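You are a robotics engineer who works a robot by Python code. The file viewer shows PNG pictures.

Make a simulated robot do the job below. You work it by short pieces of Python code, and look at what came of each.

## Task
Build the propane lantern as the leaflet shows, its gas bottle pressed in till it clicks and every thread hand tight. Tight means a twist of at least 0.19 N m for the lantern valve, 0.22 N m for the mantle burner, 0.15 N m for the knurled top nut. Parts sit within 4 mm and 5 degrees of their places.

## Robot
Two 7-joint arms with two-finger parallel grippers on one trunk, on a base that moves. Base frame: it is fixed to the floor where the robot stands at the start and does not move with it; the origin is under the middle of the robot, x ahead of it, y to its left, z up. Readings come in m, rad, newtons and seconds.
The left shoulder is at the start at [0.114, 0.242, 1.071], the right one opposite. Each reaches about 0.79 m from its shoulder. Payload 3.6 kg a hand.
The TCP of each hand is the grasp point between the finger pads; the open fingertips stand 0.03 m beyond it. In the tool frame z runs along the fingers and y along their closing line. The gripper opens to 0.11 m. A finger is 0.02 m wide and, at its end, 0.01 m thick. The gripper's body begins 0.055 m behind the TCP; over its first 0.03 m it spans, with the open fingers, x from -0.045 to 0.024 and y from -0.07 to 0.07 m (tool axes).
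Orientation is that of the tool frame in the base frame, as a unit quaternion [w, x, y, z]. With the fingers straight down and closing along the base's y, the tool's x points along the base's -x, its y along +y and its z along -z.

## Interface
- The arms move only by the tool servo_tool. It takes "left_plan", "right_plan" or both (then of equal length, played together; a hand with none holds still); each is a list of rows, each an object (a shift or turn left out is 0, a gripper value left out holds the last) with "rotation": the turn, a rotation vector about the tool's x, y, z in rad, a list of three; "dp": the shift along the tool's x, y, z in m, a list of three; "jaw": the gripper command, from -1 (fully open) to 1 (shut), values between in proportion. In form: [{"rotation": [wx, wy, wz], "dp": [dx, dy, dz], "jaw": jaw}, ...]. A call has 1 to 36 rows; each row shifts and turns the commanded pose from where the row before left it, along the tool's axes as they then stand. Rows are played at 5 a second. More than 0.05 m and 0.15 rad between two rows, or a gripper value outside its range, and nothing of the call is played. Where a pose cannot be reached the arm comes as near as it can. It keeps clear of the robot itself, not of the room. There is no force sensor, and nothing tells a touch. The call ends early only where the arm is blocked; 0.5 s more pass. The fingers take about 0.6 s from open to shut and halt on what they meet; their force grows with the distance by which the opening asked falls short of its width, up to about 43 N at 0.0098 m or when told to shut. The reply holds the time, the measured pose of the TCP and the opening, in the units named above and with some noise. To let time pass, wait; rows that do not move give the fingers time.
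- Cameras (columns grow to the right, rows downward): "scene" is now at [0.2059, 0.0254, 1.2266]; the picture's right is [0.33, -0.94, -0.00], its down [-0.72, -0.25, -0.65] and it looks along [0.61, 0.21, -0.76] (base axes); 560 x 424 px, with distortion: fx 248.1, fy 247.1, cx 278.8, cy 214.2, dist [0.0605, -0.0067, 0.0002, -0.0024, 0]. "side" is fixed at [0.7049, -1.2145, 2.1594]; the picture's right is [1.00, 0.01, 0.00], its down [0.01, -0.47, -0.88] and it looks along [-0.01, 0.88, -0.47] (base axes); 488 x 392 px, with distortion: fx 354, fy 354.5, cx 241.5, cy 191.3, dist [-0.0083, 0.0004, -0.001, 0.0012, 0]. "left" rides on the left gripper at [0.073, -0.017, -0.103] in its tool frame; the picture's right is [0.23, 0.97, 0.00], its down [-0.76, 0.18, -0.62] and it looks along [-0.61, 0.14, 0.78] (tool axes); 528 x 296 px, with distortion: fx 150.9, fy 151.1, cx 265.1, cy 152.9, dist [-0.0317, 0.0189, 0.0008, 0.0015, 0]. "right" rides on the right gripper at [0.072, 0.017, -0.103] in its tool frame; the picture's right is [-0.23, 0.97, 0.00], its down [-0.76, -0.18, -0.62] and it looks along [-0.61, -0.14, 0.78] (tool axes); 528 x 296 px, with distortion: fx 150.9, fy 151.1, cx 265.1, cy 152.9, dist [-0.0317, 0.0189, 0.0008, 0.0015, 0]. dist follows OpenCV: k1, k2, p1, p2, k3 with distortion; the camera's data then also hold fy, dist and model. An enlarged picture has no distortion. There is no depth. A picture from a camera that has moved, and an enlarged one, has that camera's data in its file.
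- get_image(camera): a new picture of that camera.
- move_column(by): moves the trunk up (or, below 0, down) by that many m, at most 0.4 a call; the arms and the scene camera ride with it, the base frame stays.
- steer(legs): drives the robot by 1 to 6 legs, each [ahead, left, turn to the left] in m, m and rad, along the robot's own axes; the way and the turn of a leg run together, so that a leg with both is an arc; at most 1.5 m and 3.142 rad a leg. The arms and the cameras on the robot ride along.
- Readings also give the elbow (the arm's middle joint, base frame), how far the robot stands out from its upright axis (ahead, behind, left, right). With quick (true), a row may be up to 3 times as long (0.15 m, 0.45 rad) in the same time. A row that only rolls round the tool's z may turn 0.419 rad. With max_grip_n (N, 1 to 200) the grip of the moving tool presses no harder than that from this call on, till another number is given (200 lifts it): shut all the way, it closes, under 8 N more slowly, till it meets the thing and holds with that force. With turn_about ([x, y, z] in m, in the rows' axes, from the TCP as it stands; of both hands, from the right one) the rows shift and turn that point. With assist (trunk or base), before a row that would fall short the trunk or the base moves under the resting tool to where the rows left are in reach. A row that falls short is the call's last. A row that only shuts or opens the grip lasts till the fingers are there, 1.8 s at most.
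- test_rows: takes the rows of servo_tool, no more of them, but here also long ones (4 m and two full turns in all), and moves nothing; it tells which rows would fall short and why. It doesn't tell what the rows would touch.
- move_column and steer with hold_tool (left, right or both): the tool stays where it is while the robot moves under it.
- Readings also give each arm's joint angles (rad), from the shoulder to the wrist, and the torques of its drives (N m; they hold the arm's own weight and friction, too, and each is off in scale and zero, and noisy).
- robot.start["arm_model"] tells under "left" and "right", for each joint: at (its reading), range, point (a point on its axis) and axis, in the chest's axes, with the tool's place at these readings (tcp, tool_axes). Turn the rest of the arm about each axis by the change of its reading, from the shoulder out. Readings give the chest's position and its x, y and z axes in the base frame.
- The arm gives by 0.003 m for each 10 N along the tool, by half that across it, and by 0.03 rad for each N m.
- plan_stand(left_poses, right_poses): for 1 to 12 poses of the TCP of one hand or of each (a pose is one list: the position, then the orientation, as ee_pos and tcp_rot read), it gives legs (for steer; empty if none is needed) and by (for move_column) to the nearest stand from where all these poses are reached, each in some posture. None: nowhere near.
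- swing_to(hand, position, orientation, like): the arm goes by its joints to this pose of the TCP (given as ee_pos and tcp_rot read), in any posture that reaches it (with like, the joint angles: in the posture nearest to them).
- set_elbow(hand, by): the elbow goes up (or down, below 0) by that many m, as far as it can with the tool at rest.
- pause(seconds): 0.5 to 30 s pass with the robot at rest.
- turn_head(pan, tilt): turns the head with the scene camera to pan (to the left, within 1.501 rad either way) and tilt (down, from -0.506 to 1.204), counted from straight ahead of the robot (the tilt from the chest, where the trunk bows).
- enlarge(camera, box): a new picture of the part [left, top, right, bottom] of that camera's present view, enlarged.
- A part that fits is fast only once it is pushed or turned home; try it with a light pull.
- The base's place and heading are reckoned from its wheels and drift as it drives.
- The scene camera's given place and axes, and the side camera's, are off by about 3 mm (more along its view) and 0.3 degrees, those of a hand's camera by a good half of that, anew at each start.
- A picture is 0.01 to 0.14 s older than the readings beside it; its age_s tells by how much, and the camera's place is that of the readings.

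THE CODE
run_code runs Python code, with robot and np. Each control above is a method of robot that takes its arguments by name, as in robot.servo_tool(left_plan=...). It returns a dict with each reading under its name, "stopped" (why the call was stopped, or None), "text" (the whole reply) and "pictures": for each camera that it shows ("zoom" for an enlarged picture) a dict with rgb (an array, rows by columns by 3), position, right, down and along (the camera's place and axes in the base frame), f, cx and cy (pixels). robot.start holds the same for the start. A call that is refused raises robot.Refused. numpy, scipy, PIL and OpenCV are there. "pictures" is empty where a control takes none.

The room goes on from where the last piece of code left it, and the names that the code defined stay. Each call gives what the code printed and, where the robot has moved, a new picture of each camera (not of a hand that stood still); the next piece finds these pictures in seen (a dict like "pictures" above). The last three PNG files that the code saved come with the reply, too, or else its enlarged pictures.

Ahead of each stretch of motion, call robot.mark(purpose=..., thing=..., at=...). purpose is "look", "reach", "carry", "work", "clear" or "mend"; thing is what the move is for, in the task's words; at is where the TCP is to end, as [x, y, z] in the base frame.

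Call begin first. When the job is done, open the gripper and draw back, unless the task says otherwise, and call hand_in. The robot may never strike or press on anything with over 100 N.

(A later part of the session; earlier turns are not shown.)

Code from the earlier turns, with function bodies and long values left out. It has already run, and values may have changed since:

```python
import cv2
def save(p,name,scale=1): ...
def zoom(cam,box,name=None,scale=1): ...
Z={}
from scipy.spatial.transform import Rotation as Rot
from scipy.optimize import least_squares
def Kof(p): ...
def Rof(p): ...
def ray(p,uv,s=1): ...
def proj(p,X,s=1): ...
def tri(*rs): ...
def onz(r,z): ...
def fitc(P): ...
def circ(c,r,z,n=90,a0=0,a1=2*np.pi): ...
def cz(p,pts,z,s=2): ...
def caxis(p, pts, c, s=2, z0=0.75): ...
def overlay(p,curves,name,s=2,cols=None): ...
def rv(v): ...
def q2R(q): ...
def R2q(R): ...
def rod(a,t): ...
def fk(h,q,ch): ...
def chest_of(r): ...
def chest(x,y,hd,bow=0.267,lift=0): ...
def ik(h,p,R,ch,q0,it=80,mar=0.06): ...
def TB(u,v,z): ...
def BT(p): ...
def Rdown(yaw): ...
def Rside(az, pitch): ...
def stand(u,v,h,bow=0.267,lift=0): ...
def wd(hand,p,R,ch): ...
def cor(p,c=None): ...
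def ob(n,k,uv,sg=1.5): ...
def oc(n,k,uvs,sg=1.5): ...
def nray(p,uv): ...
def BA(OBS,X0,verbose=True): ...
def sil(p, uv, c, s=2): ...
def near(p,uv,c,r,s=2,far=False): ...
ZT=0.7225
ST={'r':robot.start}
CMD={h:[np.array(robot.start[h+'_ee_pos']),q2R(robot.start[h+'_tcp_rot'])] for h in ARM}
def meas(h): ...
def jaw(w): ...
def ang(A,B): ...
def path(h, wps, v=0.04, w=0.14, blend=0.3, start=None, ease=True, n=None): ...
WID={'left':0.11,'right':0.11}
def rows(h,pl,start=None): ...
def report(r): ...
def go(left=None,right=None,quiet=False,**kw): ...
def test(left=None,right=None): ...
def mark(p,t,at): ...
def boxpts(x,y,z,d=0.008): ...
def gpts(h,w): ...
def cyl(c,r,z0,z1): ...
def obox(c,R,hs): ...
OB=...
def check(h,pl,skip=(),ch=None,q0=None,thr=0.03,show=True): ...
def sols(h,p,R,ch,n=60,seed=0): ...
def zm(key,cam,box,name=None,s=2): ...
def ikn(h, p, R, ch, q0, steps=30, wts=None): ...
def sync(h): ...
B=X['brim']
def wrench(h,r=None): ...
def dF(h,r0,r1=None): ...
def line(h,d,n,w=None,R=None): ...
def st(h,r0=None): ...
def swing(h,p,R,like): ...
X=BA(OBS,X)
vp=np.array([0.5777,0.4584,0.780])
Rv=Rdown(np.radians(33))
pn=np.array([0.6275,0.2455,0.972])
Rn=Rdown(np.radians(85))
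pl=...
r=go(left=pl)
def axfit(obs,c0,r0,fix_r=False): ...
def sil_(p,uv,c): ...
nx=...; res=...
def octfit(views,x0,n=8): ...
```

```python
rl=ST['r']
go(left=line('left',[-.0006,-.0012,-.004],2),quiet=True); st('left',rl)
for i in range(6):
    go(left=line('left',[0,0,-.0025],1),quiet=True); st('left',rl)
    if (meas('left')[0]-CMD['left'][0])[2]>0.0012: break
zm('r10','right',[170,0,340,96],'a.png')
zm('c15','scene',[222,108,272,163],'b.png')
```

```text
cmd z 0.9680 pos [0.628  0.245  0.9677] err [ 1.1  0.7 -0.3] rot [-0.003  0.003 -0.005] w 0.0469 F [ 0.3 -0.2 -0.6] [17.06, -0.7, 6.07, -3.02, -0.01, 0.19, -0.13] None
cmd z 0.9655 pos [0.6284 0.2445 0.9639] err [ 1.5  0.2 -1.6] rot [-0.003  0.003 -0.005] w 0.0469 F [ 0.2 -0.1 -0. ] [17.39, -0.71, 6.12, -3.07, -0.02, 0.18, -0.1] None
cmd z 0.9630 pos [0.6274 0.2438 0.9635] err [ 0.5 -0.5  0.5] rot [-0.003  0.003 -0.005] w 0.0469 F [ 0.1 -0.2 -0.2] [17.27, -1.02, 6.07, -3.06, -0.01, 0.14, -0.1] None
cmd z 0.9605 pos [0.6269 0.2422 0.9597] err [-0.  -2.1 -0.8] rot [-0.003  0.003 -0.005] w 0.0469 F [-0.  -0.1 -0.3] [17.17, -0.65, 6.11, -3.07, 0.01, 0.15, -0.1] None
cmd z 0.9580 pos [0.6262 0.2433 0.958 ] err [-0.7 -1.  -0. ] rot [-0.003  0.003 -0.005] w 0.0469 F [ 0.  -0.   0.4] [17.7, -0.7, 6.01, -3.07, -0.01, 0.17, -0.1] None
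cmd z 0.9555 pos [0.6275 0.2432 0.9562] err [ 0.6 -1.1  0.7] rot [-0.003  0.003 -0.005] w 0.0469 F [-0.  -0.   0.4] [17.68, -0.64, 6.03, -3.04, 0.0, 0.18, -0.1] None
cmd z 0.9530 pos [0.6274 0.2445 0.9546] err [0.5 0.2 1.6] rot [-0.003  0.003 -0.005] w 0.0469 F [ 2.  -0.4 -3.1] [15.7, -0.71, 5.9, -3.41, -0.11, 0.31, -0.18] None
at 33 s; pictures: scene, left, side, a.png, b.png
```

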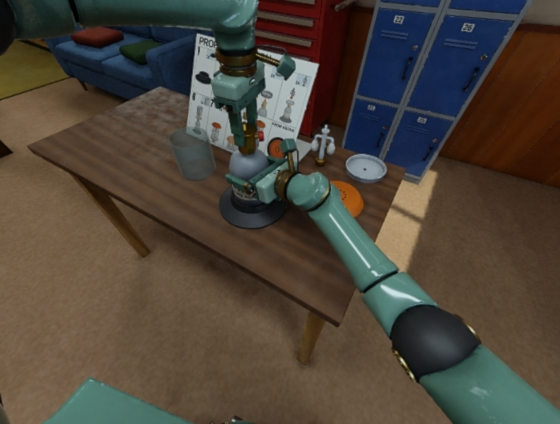

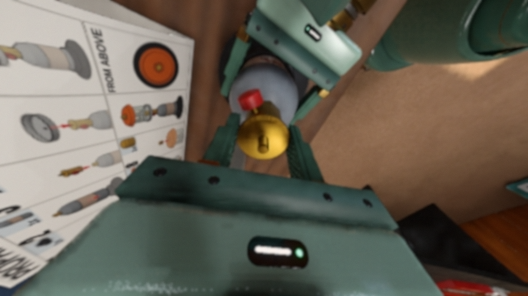

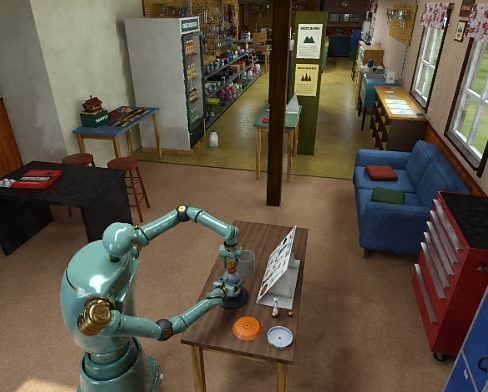

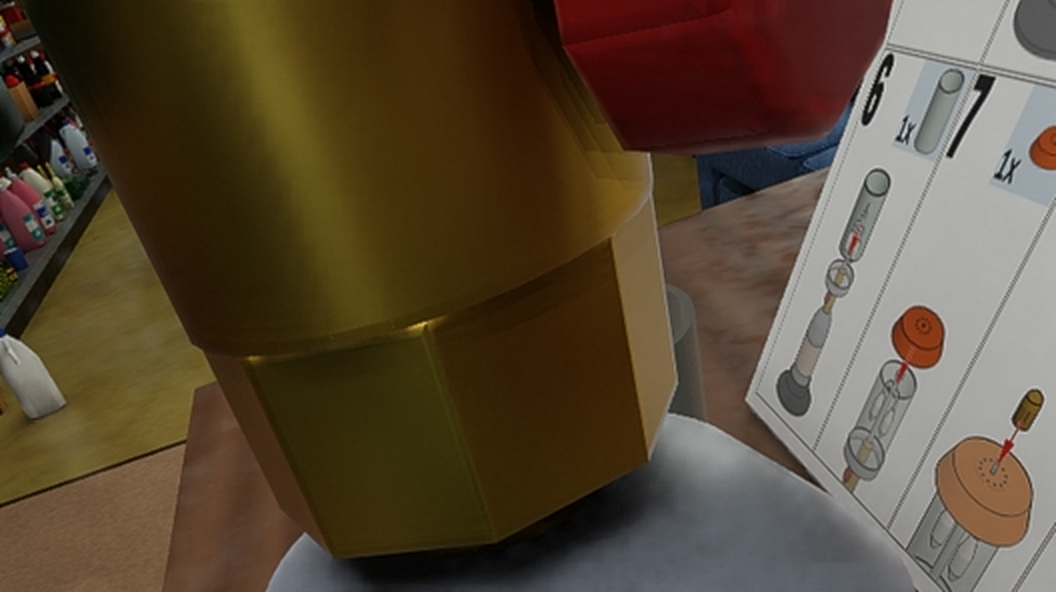

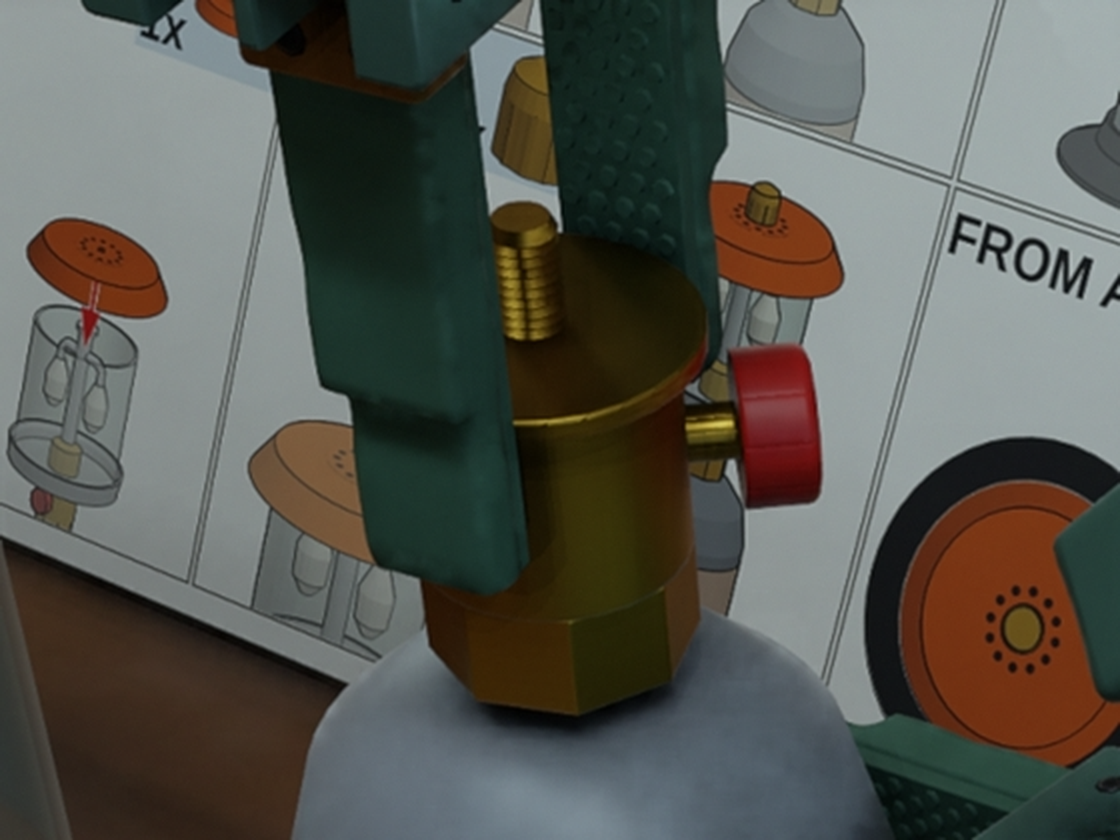

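```python
def turn(h,a,dz=0,n=None,w=None):
    # a>0: clockwise seen from above (about the tool's own z)
    n=n or max(1,int(np.ceil(abs(a)/0.40))); p,R=CMD[h]
    return [(p+[0,0,dz*(i+1)/n],R@rv([0,0,a*(i+1)/n]),WID[h] if w is None else w) for i in range(n)]
def stt(h,r0):
    r=ST['r']; p,R=meas(h); print('z %.4f'%p[2],'err',np.round((p-CMD[h][0])*1e3,1),'rot',np.round(Rot.from_matrix(R@CMD[h][1].T).as_rotvec(),3),'w',r[h+'_gripper_width'],'q7',r[h+'_joint angles'][6],'tau7',r[h+'_joint torques'][6],'F',np.round(dF(h,r0),1),r['stopped'])
mark('work','lantern valve',CMD['left'][0]-[0,0,.004])
CMD['left'][0]
go(left=turn('left',1.2,-.001),quiet=True,max_grip_n=15); stt('left',rl)
go(left=turn('left',1.2,-.0005),quiet=True); stt('left',rl)
zm('r11','right',[170,0,340,96],'a.png')
zm('c16','scene',[222,108,272,163],'b.png')
```

```text
z 0.9543 err [-1.6  0.5  2.3] rot [0.002 0.    0.001] w 0.0474 q7 1.543 tau7 -0.2 F [ 0.5 -0.4 -4.1] None
z 0.9548 err [-0.3  1.1  3.3] rot [0.003 0.001 0.003] w 0.0474 q7 0.464 tau7 -0.2 F [-0.9 -4.9 -3.6] None
at 35 s; pictures: scene, left, side, a.png, b.png
```

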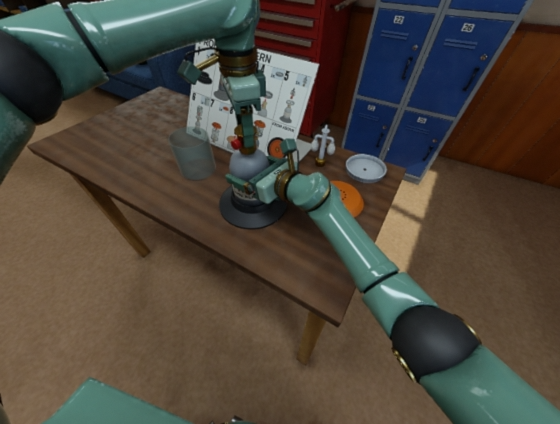

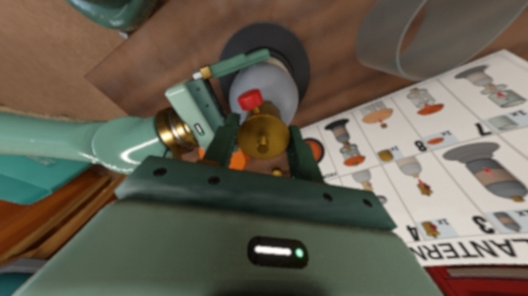

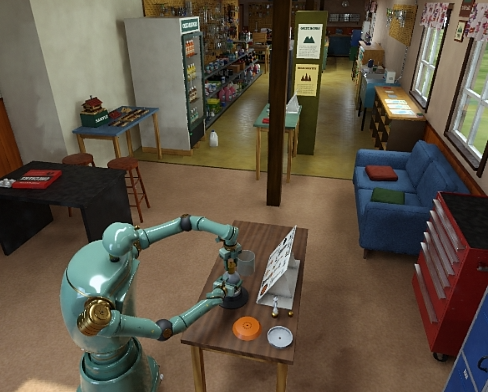

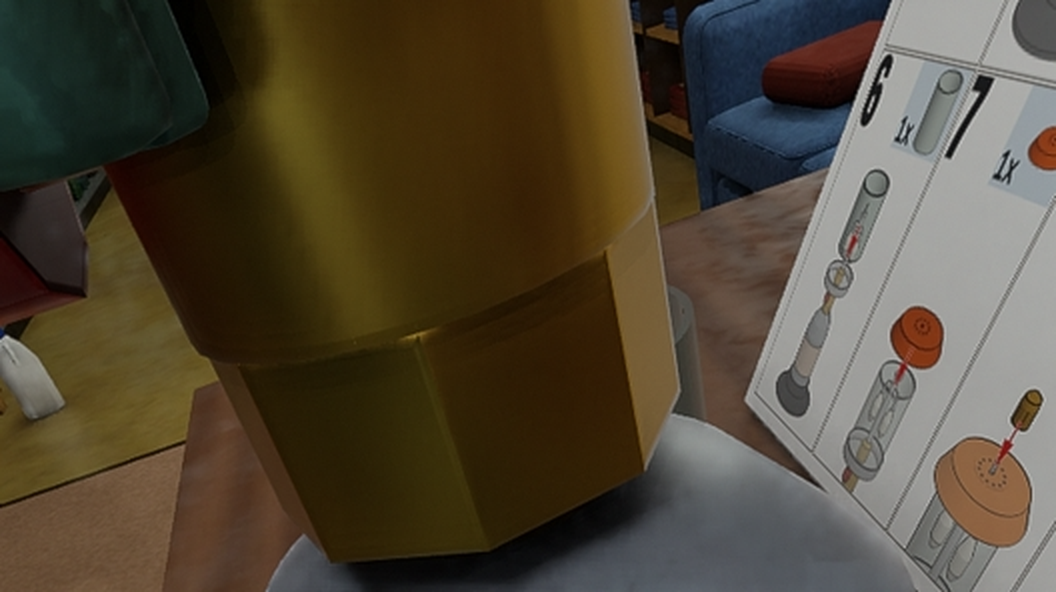

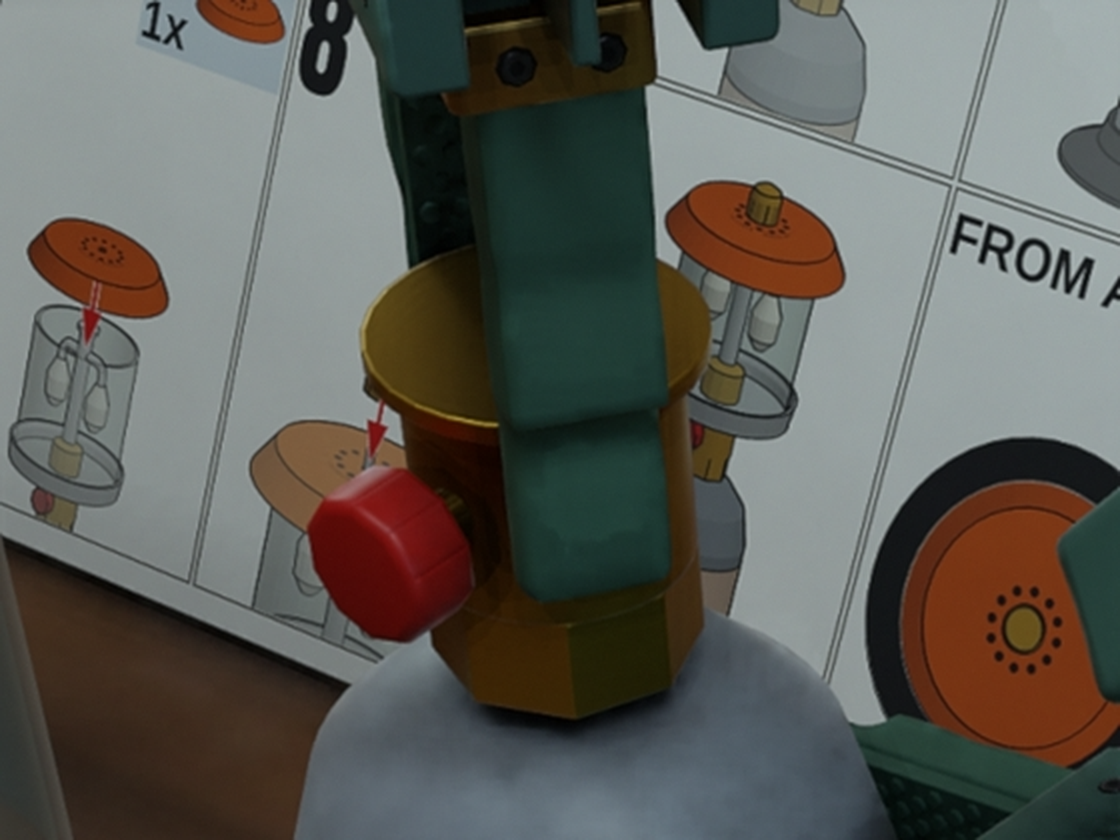

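```python
def valz(z):
    # height of the valve's lower edge from the right camera: strongest edge down the middle
    g=cv2.cvtColor(z['rgb'].astype(np.uint8),cv2.COLOR_RGB2HSV); return g
for i in range(3):
    go(left=turn('left',1.1,0),quiet=True); stt('left',rl)
    if ST['r']['left_joint torques'][6]<-0.32 or ST['r']['stopped']: break
print([l for l in ST['r']['text'].split('\n') if 'allow' in l]); report(ST['r'])
zm('r12','right',[170,0,340,96],'a.png')
zm('l8','left',[200,60,340,190],'b.png')
```

```text
z 0.9539 err [0.8 0.7 2.4] rot [ 0.006 -0.006  0.002] w 0.0474 q7 -0.52 tau7 -0.2 F [-6.  -1.9 -3.1] None
z 0.9540 err [1.  0.5 2.5] rot [-0.002 -0.002 -0.001] w 0.0474 q7 -1.491 tau7 -0.1 F [-13.1   1.7  -1.3] None
z 0.9540 err [ 1.  -0.4  2.5] rot [ 0.002 -0.001 -0.002] w 0.0474 q7 -2.557 tau7 -0.13 F [-10.6   4.1  -0.3] None
["left joints allow a turn about the tool's z of: [0.524, -6.283]"]
left pos [0.6279 0.2439 0.954 ] err mm [ 1.  -0.4  2.5] rot err [ 0.002 -0.001 -0.002] w 0.0474 
   q [1.667, 0.545, -1.025, 1.276, 2.306, -2.555, -2.557] tau [15.6, 2.0, 4.48, 1.0, 0.06, -0.31, -0.13] elbow [0.3943, 0.3809, 1.0386]
right pos [0.6234 0.2375 0.8406] err mm [-1.7  0.1  1.9] rot err [-0.002 -0.002 -0.001] w 0.0954 
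   q [1.063, -0.302, -0.773, 0.871, -1.991, 0.552, -1.103] tau [13.8, -4.06, 2.7, 5.66, 0.4, -0.35, 0.12] elbow [0.3372, -0.1297, 0.8837]
t 38.6 stopped None chest [0.0952, -0.0002, 1.0814] base [0.0038, -0.0008, -0.002]
at 39 s; pictures: scene, left, side, a.png, b.png
```

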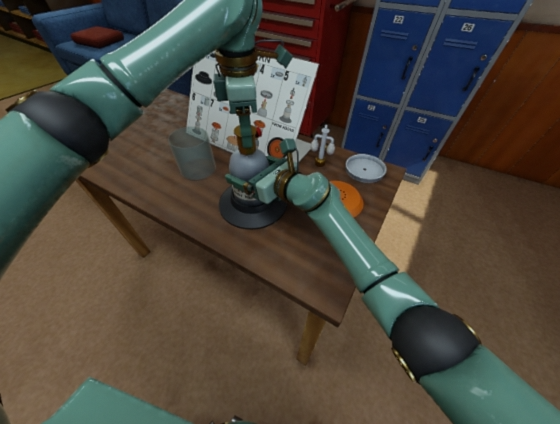

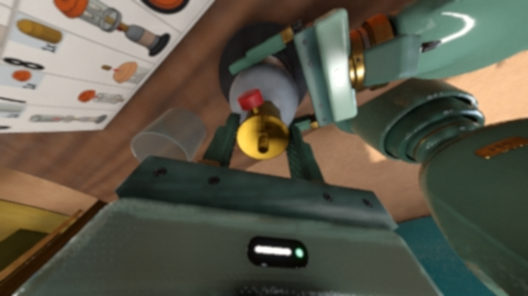

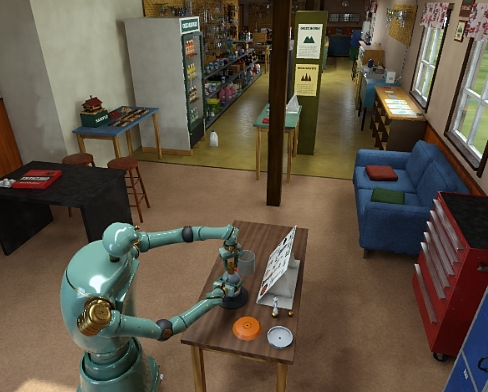

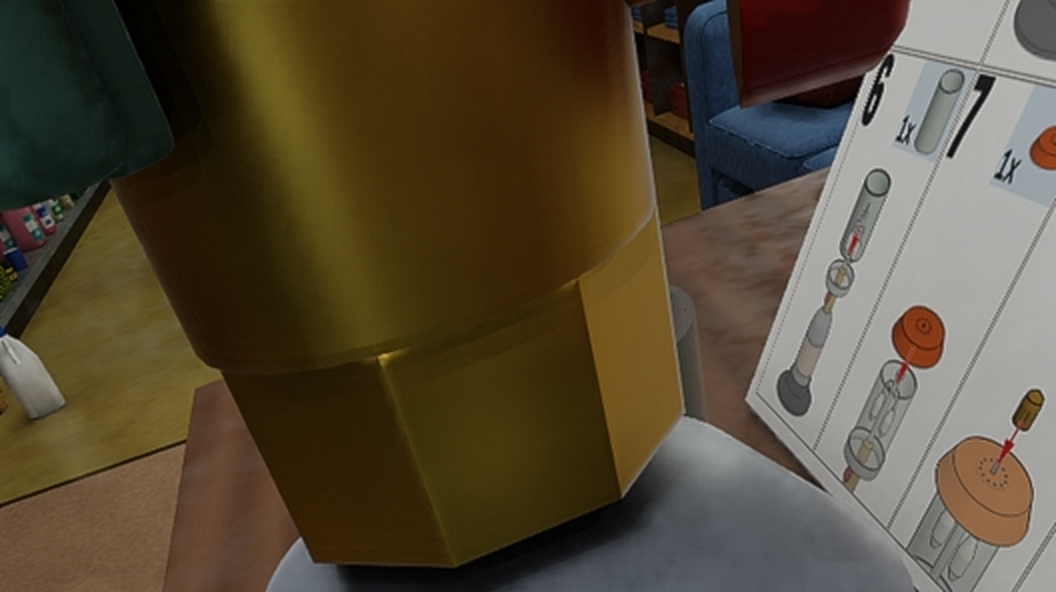

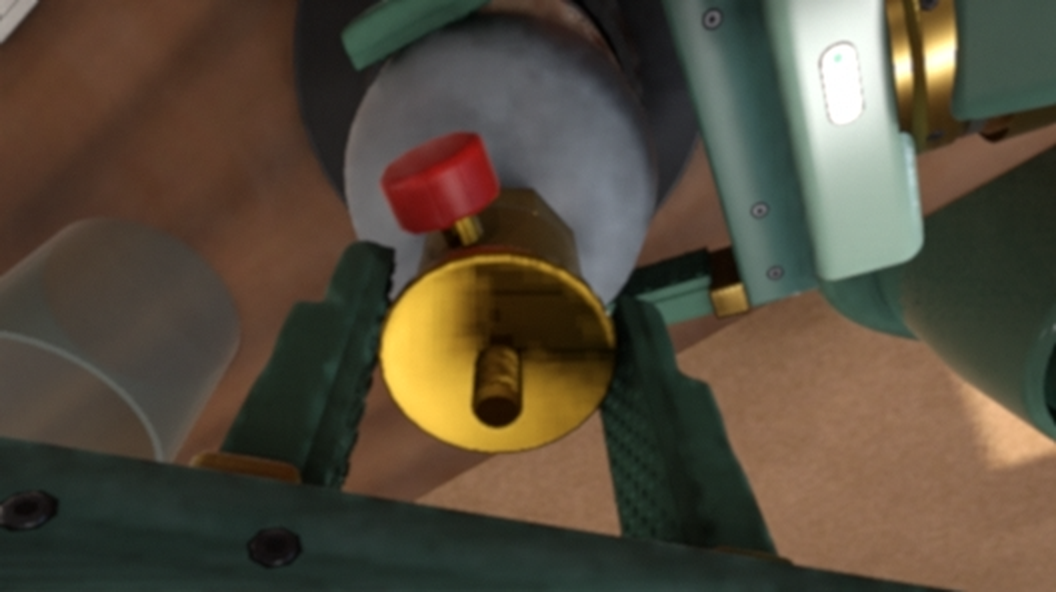

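```python
def vz(p,qs): return [float(near(p,q,nx,.0199)[2]) for q in qs]
print(vz(Z['r10'],[(338,558),(496,543),(648,461)]),vz(Z['r11'],[(332,563),(489,550),(645,470)]),vz(Z['r12'],[(315,563),(456,567),(622,498)]))
pl=turn('left',0.3,0); s=pl[-1]
pl+=[(s[0],s[1],0.092)]
for i in range(16): pl.append((s[0]+[0,0,.0015*min(1,(i+1)/3)],s[1]@rv([0,0,-2*np.pi*(i+1)/16]),0.092))
test(left=pl)
go(left=pl[:2],quiet=True); stt('left',rl)
go(left=pl[2:])
zm('l8','left',[200,60,340,190],'b.png')
```

```text
[0.8973, 0.8969, 0.8967] [0.8966, 0.8963, 0.8961] [0.8957, 0.8956, 0.8955]
18 rows: every row is in reach
z 0.9519 err [-0.7  0.5  0.4] rot [-0.001 -0.002 -0.006] w 0.0922 q7 -2.806 tau7 -0.08 F [-7.4  1.5  2.5] None
left pos [0.627  0.2444 0.953 ] err mm [ 0.1  0.1 -0. ] rot err [-0.     0.003  0.001] w 0.0922 
   q [2.318, 0.515, -2.213, 1.274, 2.578, -1.623, 2.817] tau [16.71, -0.95, 5.66, -3.28, -0.06, 0.09, -0.15] elbow [0.3721, 0.3754, 1.188]
right pos [0.6236 0.2375 0.8406] err mm [-1.5  0.1  1.9] rot err [-0.001 -0.003 -0.002] w 0.0954 
   q [1.063, -0.302, -0.771, 0.871, -1.99, 0.553, -1.107] tau [13.65, -5.18, 2.73, 6.21, 0.56, -0.09, -0.04] elbow [0.3372, -0.1297, 0.8837]
t 43.1 stopped None chest [0.0952, 0.0003, 1.0813] base [0.0038, -0.0008, -0.002]
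at 43 s; pictures: scene, left, side, b.png
```

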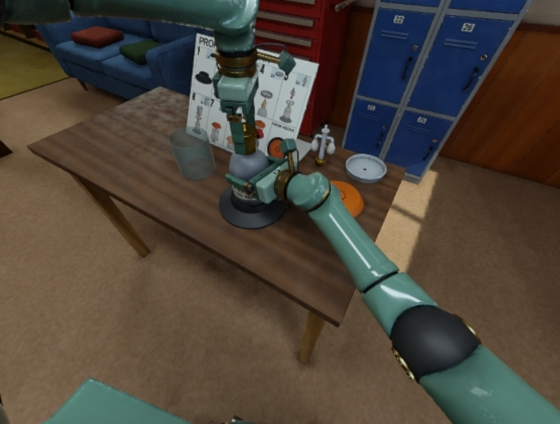

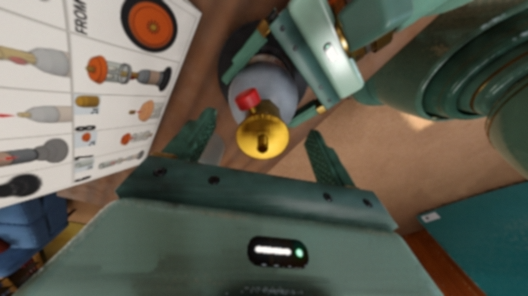

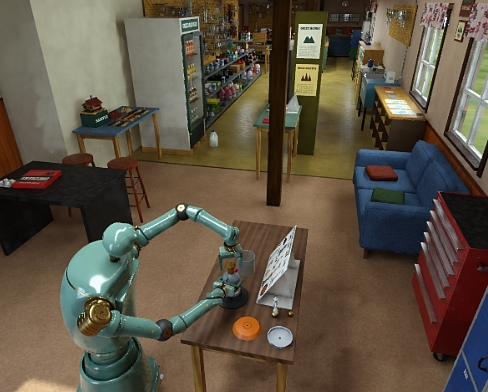

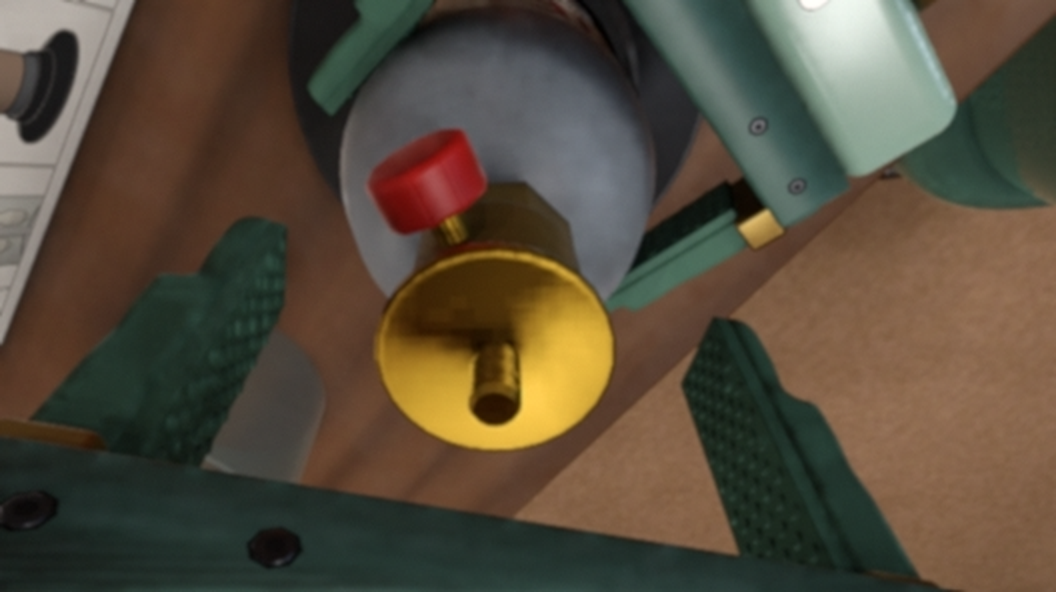

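```python
CMD['left'][0]
pl=turn('left',-0.35,0); s=pl[-1]; pl+=[(s[0],s[1],0.092),(s[0],s[1],0.0)]
go(left=pl,quiet=True,max_grip_n=11); rl=ST['r']; stt('left',rl)
def stroke(h,total,step,pitch,lim,base,r0):
    done=0; sg=-1 if h=='left' else 1
    while done<total-1e-6:
        a=min(step,total-done); go(**{h:turn(h,a,-pitch*a/6.283)},quiet=True); done+=a; stt(h,r0)
        if sg*(ST['r'][h+'_joint torques'][6]-base)>lim or ST['r']['stopped']: break
    print('turned',round(done,2),[l for l in ST['r']['text'].split('\n') if 'allow' in l]); return done
stroke('left',6.3,0.573,0.0015,0.17,-0.13,rl)
zm('r13','right',[170,0,340,96],'a.png')
zm('l9','left',[200,60,340,190],'b.png')
```

```text
z 0.9535 err [1.9 0.2 0.5] rot [0.002 0.003 0.003] w 0.048 q7 3.026 tau7 -0.09 F [0. 0. 0.] None
z 0.9535 err [1.5 0.1 0.6] rot [0.    0.003 0.002] w 0.0477 q7 2.628 tau7 -0.18 F [3.7 0.7 0.6] None
z 0.9529 err [ 0.1 -0.2  0.2] rot [-0.001  0.002 -0.006] w 0.0477 q7 2.128 tau7 -0.18 F [2.4 1.5 1.7] None
z 0.9528 err [-0.1  0.2  0.2] rot [-0.001  0.004 -0.005] w 0.0477 q7 1.623 tau7 -0.18 F [2.7 0.3 1.9] None
z 0.9537 err [0.4 0.8 1.2] rot [ 0.002  0.004 -0.007] w 0.0477 q7 1.094 tau7 -0.19 F [ 3.6 -1.3  0.3] None
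z 0.9535 err [0.4 1.1 1.2] rot [ 0.004  0.    -0.005] w 0.0477 q7 0.583 tau7 -0.17 F [-0.3 -2.4 -0.3] None
z 0.9534 err [0.8 1.3 1.2] rot [ 0.004 -0.001 -0.003] w 0.0477 q7 0.07 tau7 -0.18 F [-1.9 -2.3  0.6] None
z 0.9530 err [1.9 2.9 1. ] rot [-0.    -0.003 -0.005] w 0.0477 q7 -0.447 tau7 -0.15 F [-2.9 -1.9  1.1] None
z 0.9529 err [2.  2.7 1. ] rot [ 0.004 -0.005 -0.004] w 0.0477 q7 -0.955 tau7 -0.2 F [-10.5   0.1   1.8] None
z 0.9528 err [2.1 2.4 1. ] rot [-0.002 -0.004 -0.003] w 0.0477 q7 -1.457 tau7 -0.19 F [-8.   1.9  2. ] None
z 0.9515 err [ 1.6  0.7 -0.1] rot [-0.001 -0.004 -0.001] w 0.0477 q7 -1.979 tau7 -0.17 F [-9.1  1.7  2.5] None
z 0.9514 err [ 1.3  0.3 -0.1] rot [ 0.005  0.001 -0.001] w 0.0477 q7 -2.527 tau7 -0.14 F [-8.1  1.5  1.9] None
turned 6.3 ["left joints allow a turn about the tool's z of: [0.698, -6.283]"]
at 56 s; pictures: scene, left, side, a.png, b.png
```

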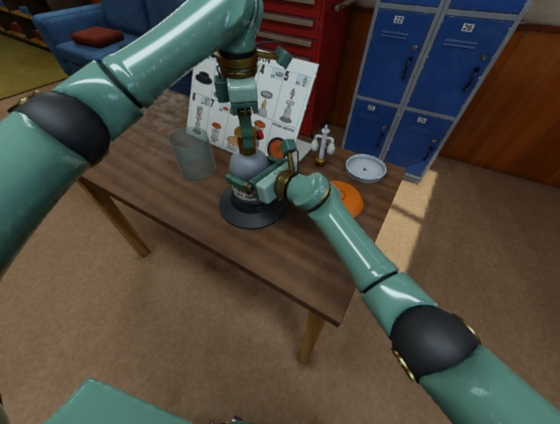

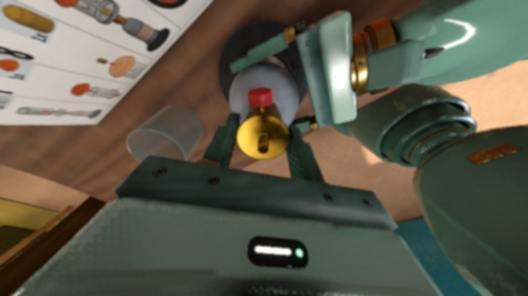

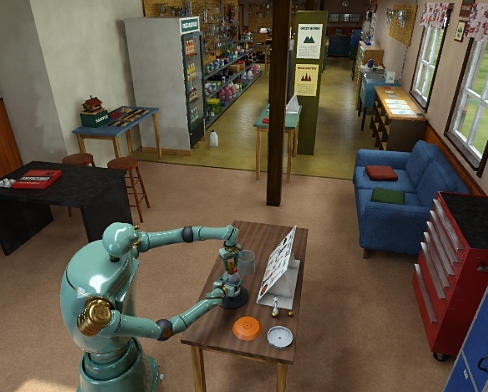

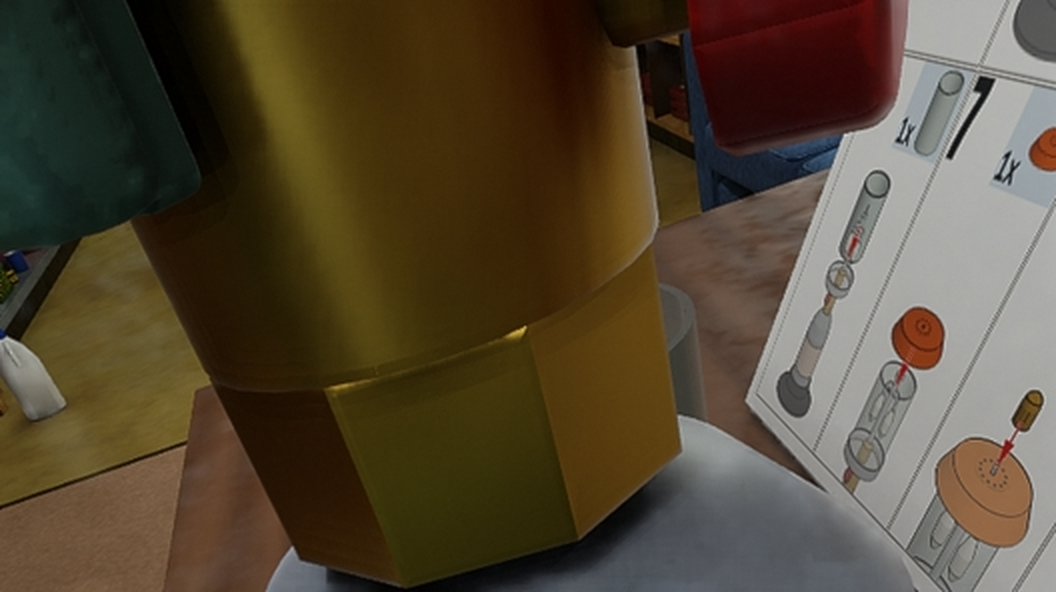

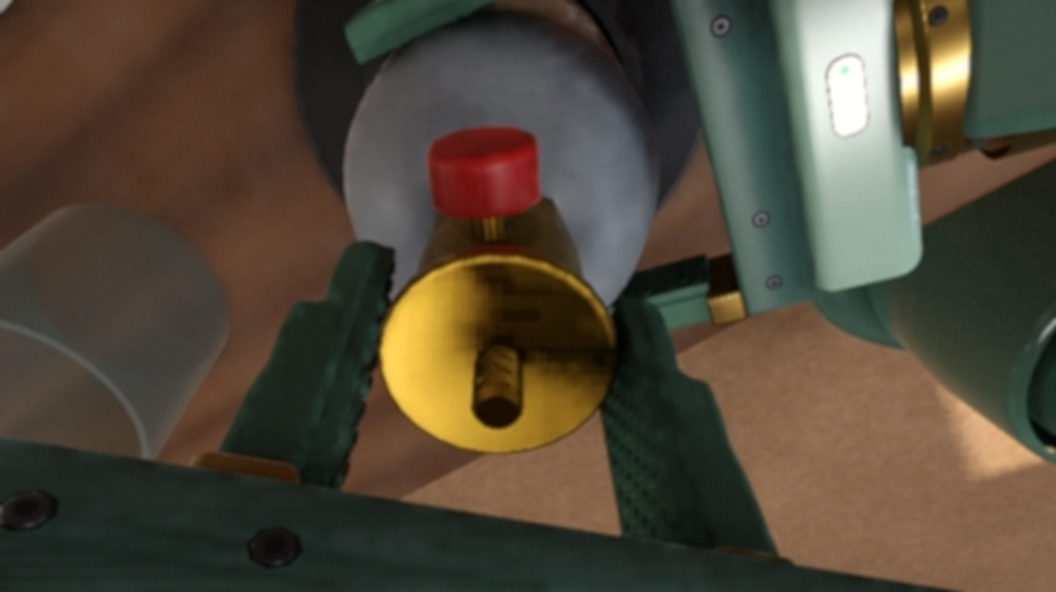

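```python
print(vz(Z['r13'],[(298,561),(406,587),(578,540),(681,452)]))
d=stroke('left',0.55,0.55,0.0015,0.17,-0.13,rl)
if ST['r']['left_joint torques'][6]>-0.3:
    p,R=CMD['left']; p2=np.array([0.6278,0.2451,p[2]])
    pl=[(p,R,0.092)]+[(p2 if i>0 else p,R@rv([0,0,-(2*np.pi+0.55)*(i+1)/17]),0.092) for i in range(17)]
    pl[1]=(p,pl[1][1],0.092)
    # the sideways correction goes in a row of its own, at the end
    pl=[(p,R_,w_) for _,R_,w_ in pl]; pl+=[(p2,pl[-1][1],0.092),(p2,pl[-1][1],0.0)]
    go(left=pl,quiet=True); rl=ST['r']; stt('left',rl)
    zm('l9','left',[200,60,340,190],'b.png')
```

```text
[0.8936, 0.8944, 0.8942, 0.894]
z 0.9529 err [ 1.3 -1.3  1.5] rot [ 0.004 -0.001 -0.005] w 0.0477 q7 -2.976 tau7 -0.18 F [-6.8  3.2  3.1] None
turned 0.55 ["left joints allow a turn about the tool's z of: [0.0, -6.283]"]
z 0.9516 err [-0.2 -1.5  0.2] rot [-0.002  0.004  0.002] w 0.0475 q7 3.012 tau7 -0.09 F [0. 0. 0.] None
at 65 s; pictures: scene, side, b.png
```

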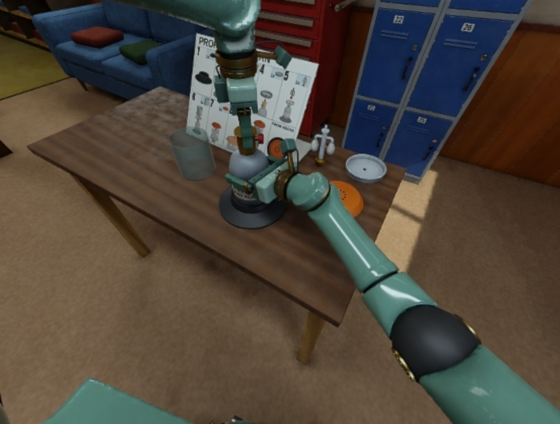

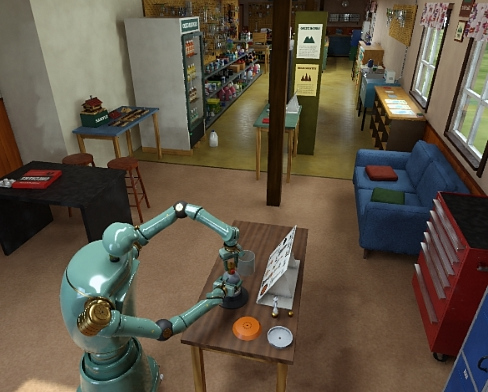

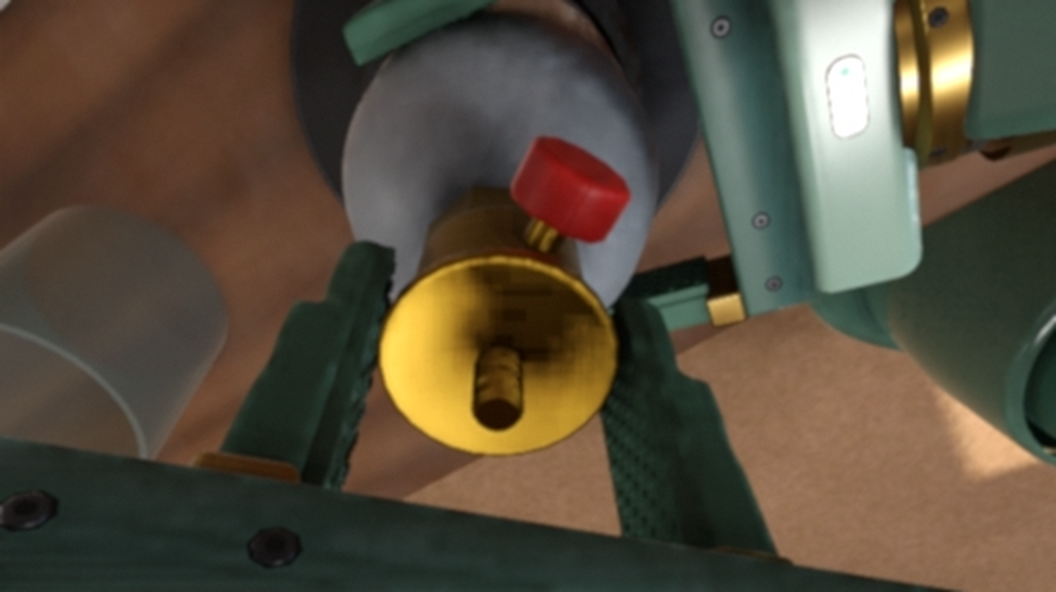

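```python
d=stroke('left',6.4,0.8,0.0015,0.17,-0.13,rl)
zm('r13','right',[170,10,340,106],'a.png')
zm('l9','left',[200,60,340,190],'b.png')
```

```text
z 0.9516 err [-0.4 -1.6  0.4] rot [ 0.     0.    -0.004] w 0.0475 q7 2.428 tau7 -0.1 F [-3.3 -0.6 -1.1] None
z 0.9515 err [-0.5 -1.1  0.5] rot [ 0.002  0.    -0.003] w 0.0471 q7 1.721 tau7 -0.18 F [-1.5 -0.7 -0.5] None
z 0.9505 err [-0.3 -0.3 -0.3] rot [ 0.     0.002 -0.005] w 0.0471 q7 1.0 tau7 -0.15 F [-2.9 -0.8 -0.1] None
z 0.9503 err [-0.2 -0.2 -0.3] rot [ 0.001  0.002 -0.004] w 0.0471 q7 0.271 tau7 -0.18 F [-3.4 -0.5  1.2] None
z 0.9502 err [ 0.  -0.2 -0.2] rot [ 0.002  0.001 -0.004] w 0.0471 q7 -0.449 tau7 -0.19 F [-4.8  0.4  1.4] None
z 0.9502 err [ 0.7 -1.3 -0. ] rot [ 0.004  0.001 -0.006] w 0.047 q7 -1.155 tau7 -0.19 F [-5.7  1.2  2.5] None
z 0.9500 err [ 0.6 -1.6 -0. ] rot [ 0.002 -0.    -0.006] w 0.047 q7 -1.88 tau7 -0.18 F [-11.6   0.8   3.5] None
z 0.9497 err [ 0.4 -1.5 -0.1] rot [ 0.002 -0.001  0.001] w 0.0476 q7 -2.62 tau7 -0.3 F [-10.7   1.1   3.9] None
turned 6.4 ["left joints allow a turn about the tool's z of: [0.524, -6.283]"]
at 72 s; pictures: scene, left, side, a.png, b.png
```

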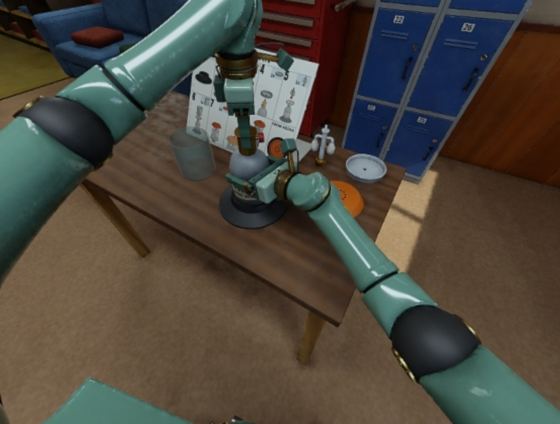

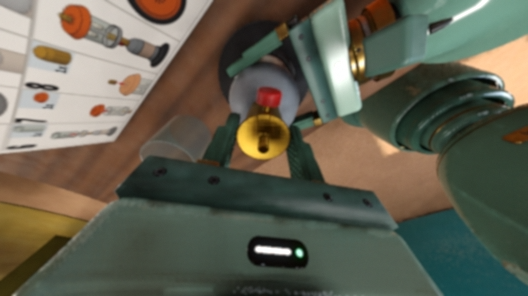

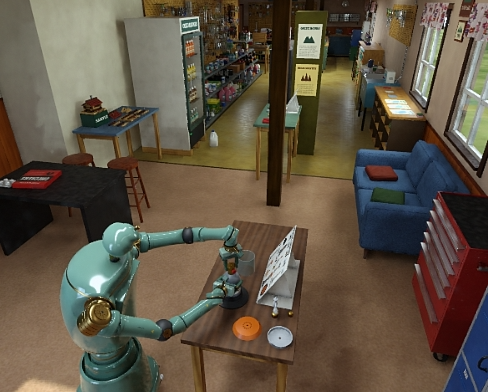

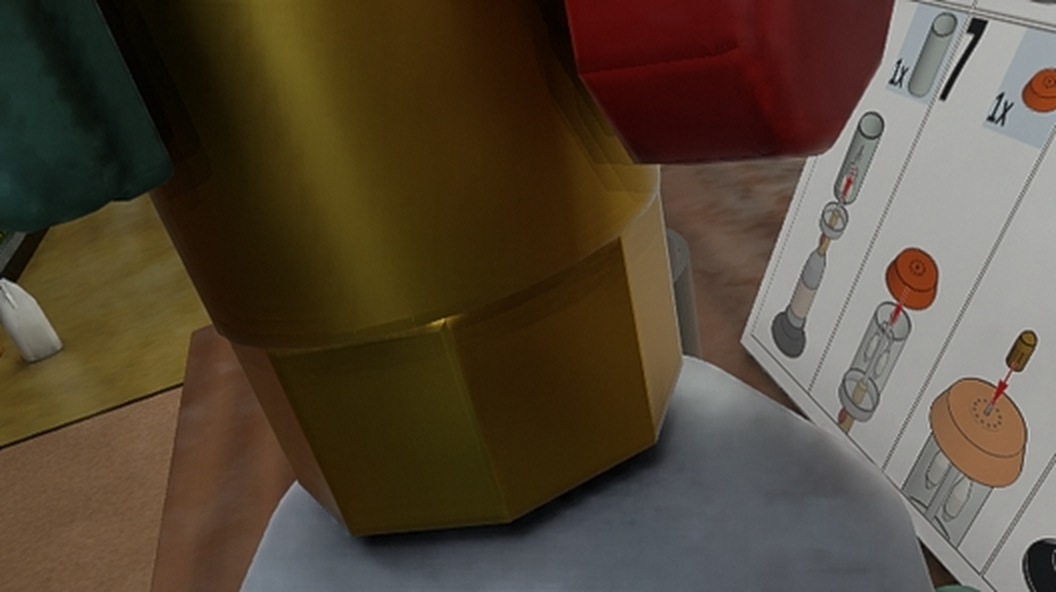

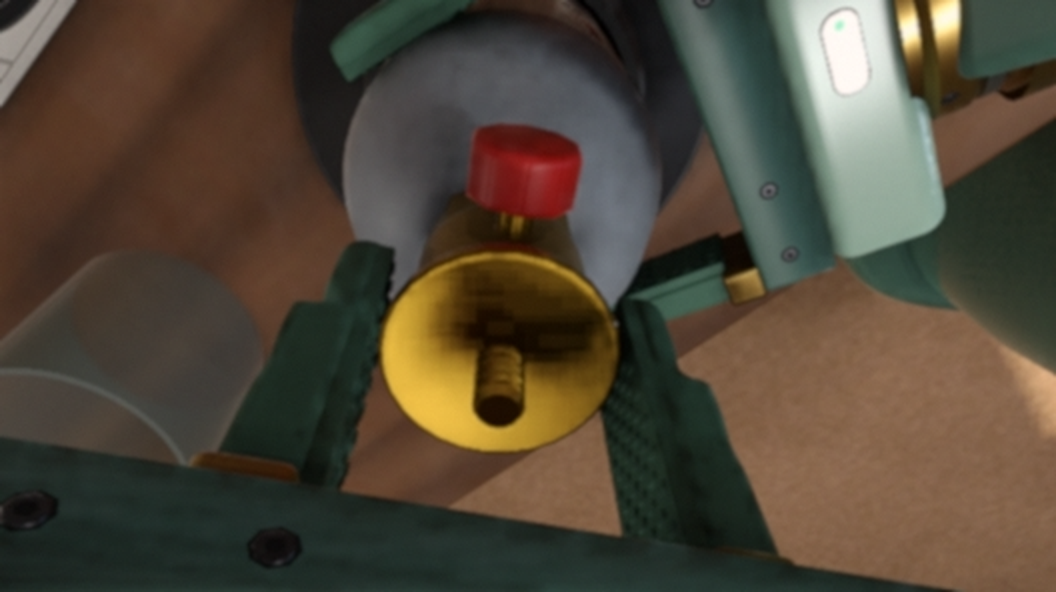

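```python
print(vz(Z['r13'],[(352,536),(510,523),(657,444)]))
def knob_ang():
    z=zm('lk','left',[200,60,340,190]); a=z['rgb'].astype(float); m=(a[...,0]>110)&(a[...,1]<0.4*a[...,0])&(a[...,2]<0.5*a[...,0]); m[125:]=False
    v,u=np.nonzero(m); p,R=meas('left'); P=onz(ray(cor(z),(u.mean(),v.mean())),0.925); return round(float(np.degrees(np.arctan2(P[1]-p[1],P[0]-p[0]))),1)
print('knob',knob_ang())
go(left=[(CMD['left'][0],CMD['left'][1],0.0)],quiet=True,max_grip_n=22); stt('left',rl)
for i in range(5):
    go(left=turn('left',0.06,0),quiet=True); stt('left',rl); print('knob',knob_ang())
    if ST['r']['left_joint torques'][6]<-0.50: break
```

```text
[0.8935, 0.8928, 0.892]
knob -64.6
z 0.9497 err [ 0.3 -1.5 -0.1] rot [ 0.002 -0.001  0.001] w 0.0472 q7 -2.618 tau7 -0.14 F [-14.4   0.3   3.8] None
z 0.9497 err [ 0.3 -1.6 -0.1] rot [-0.001 -0.002  0.008] w 0.0473 q7 -2.662 tau7 -0.46 F [-19.7   3.    4.6] None
knob -61.5
z 0.9491 err [ 0.8 -0.6 -0.7] rot [-0.001 -0.002  0.017] w 0.0473 q7 -2.705 tau7 -0.71 F [-14.5   1.5   4.4] None
knob -65.9
at 73 s; pictures: scene, left, side, 144_zoom.png, 147_zoom.png, 149_zoom.png
```

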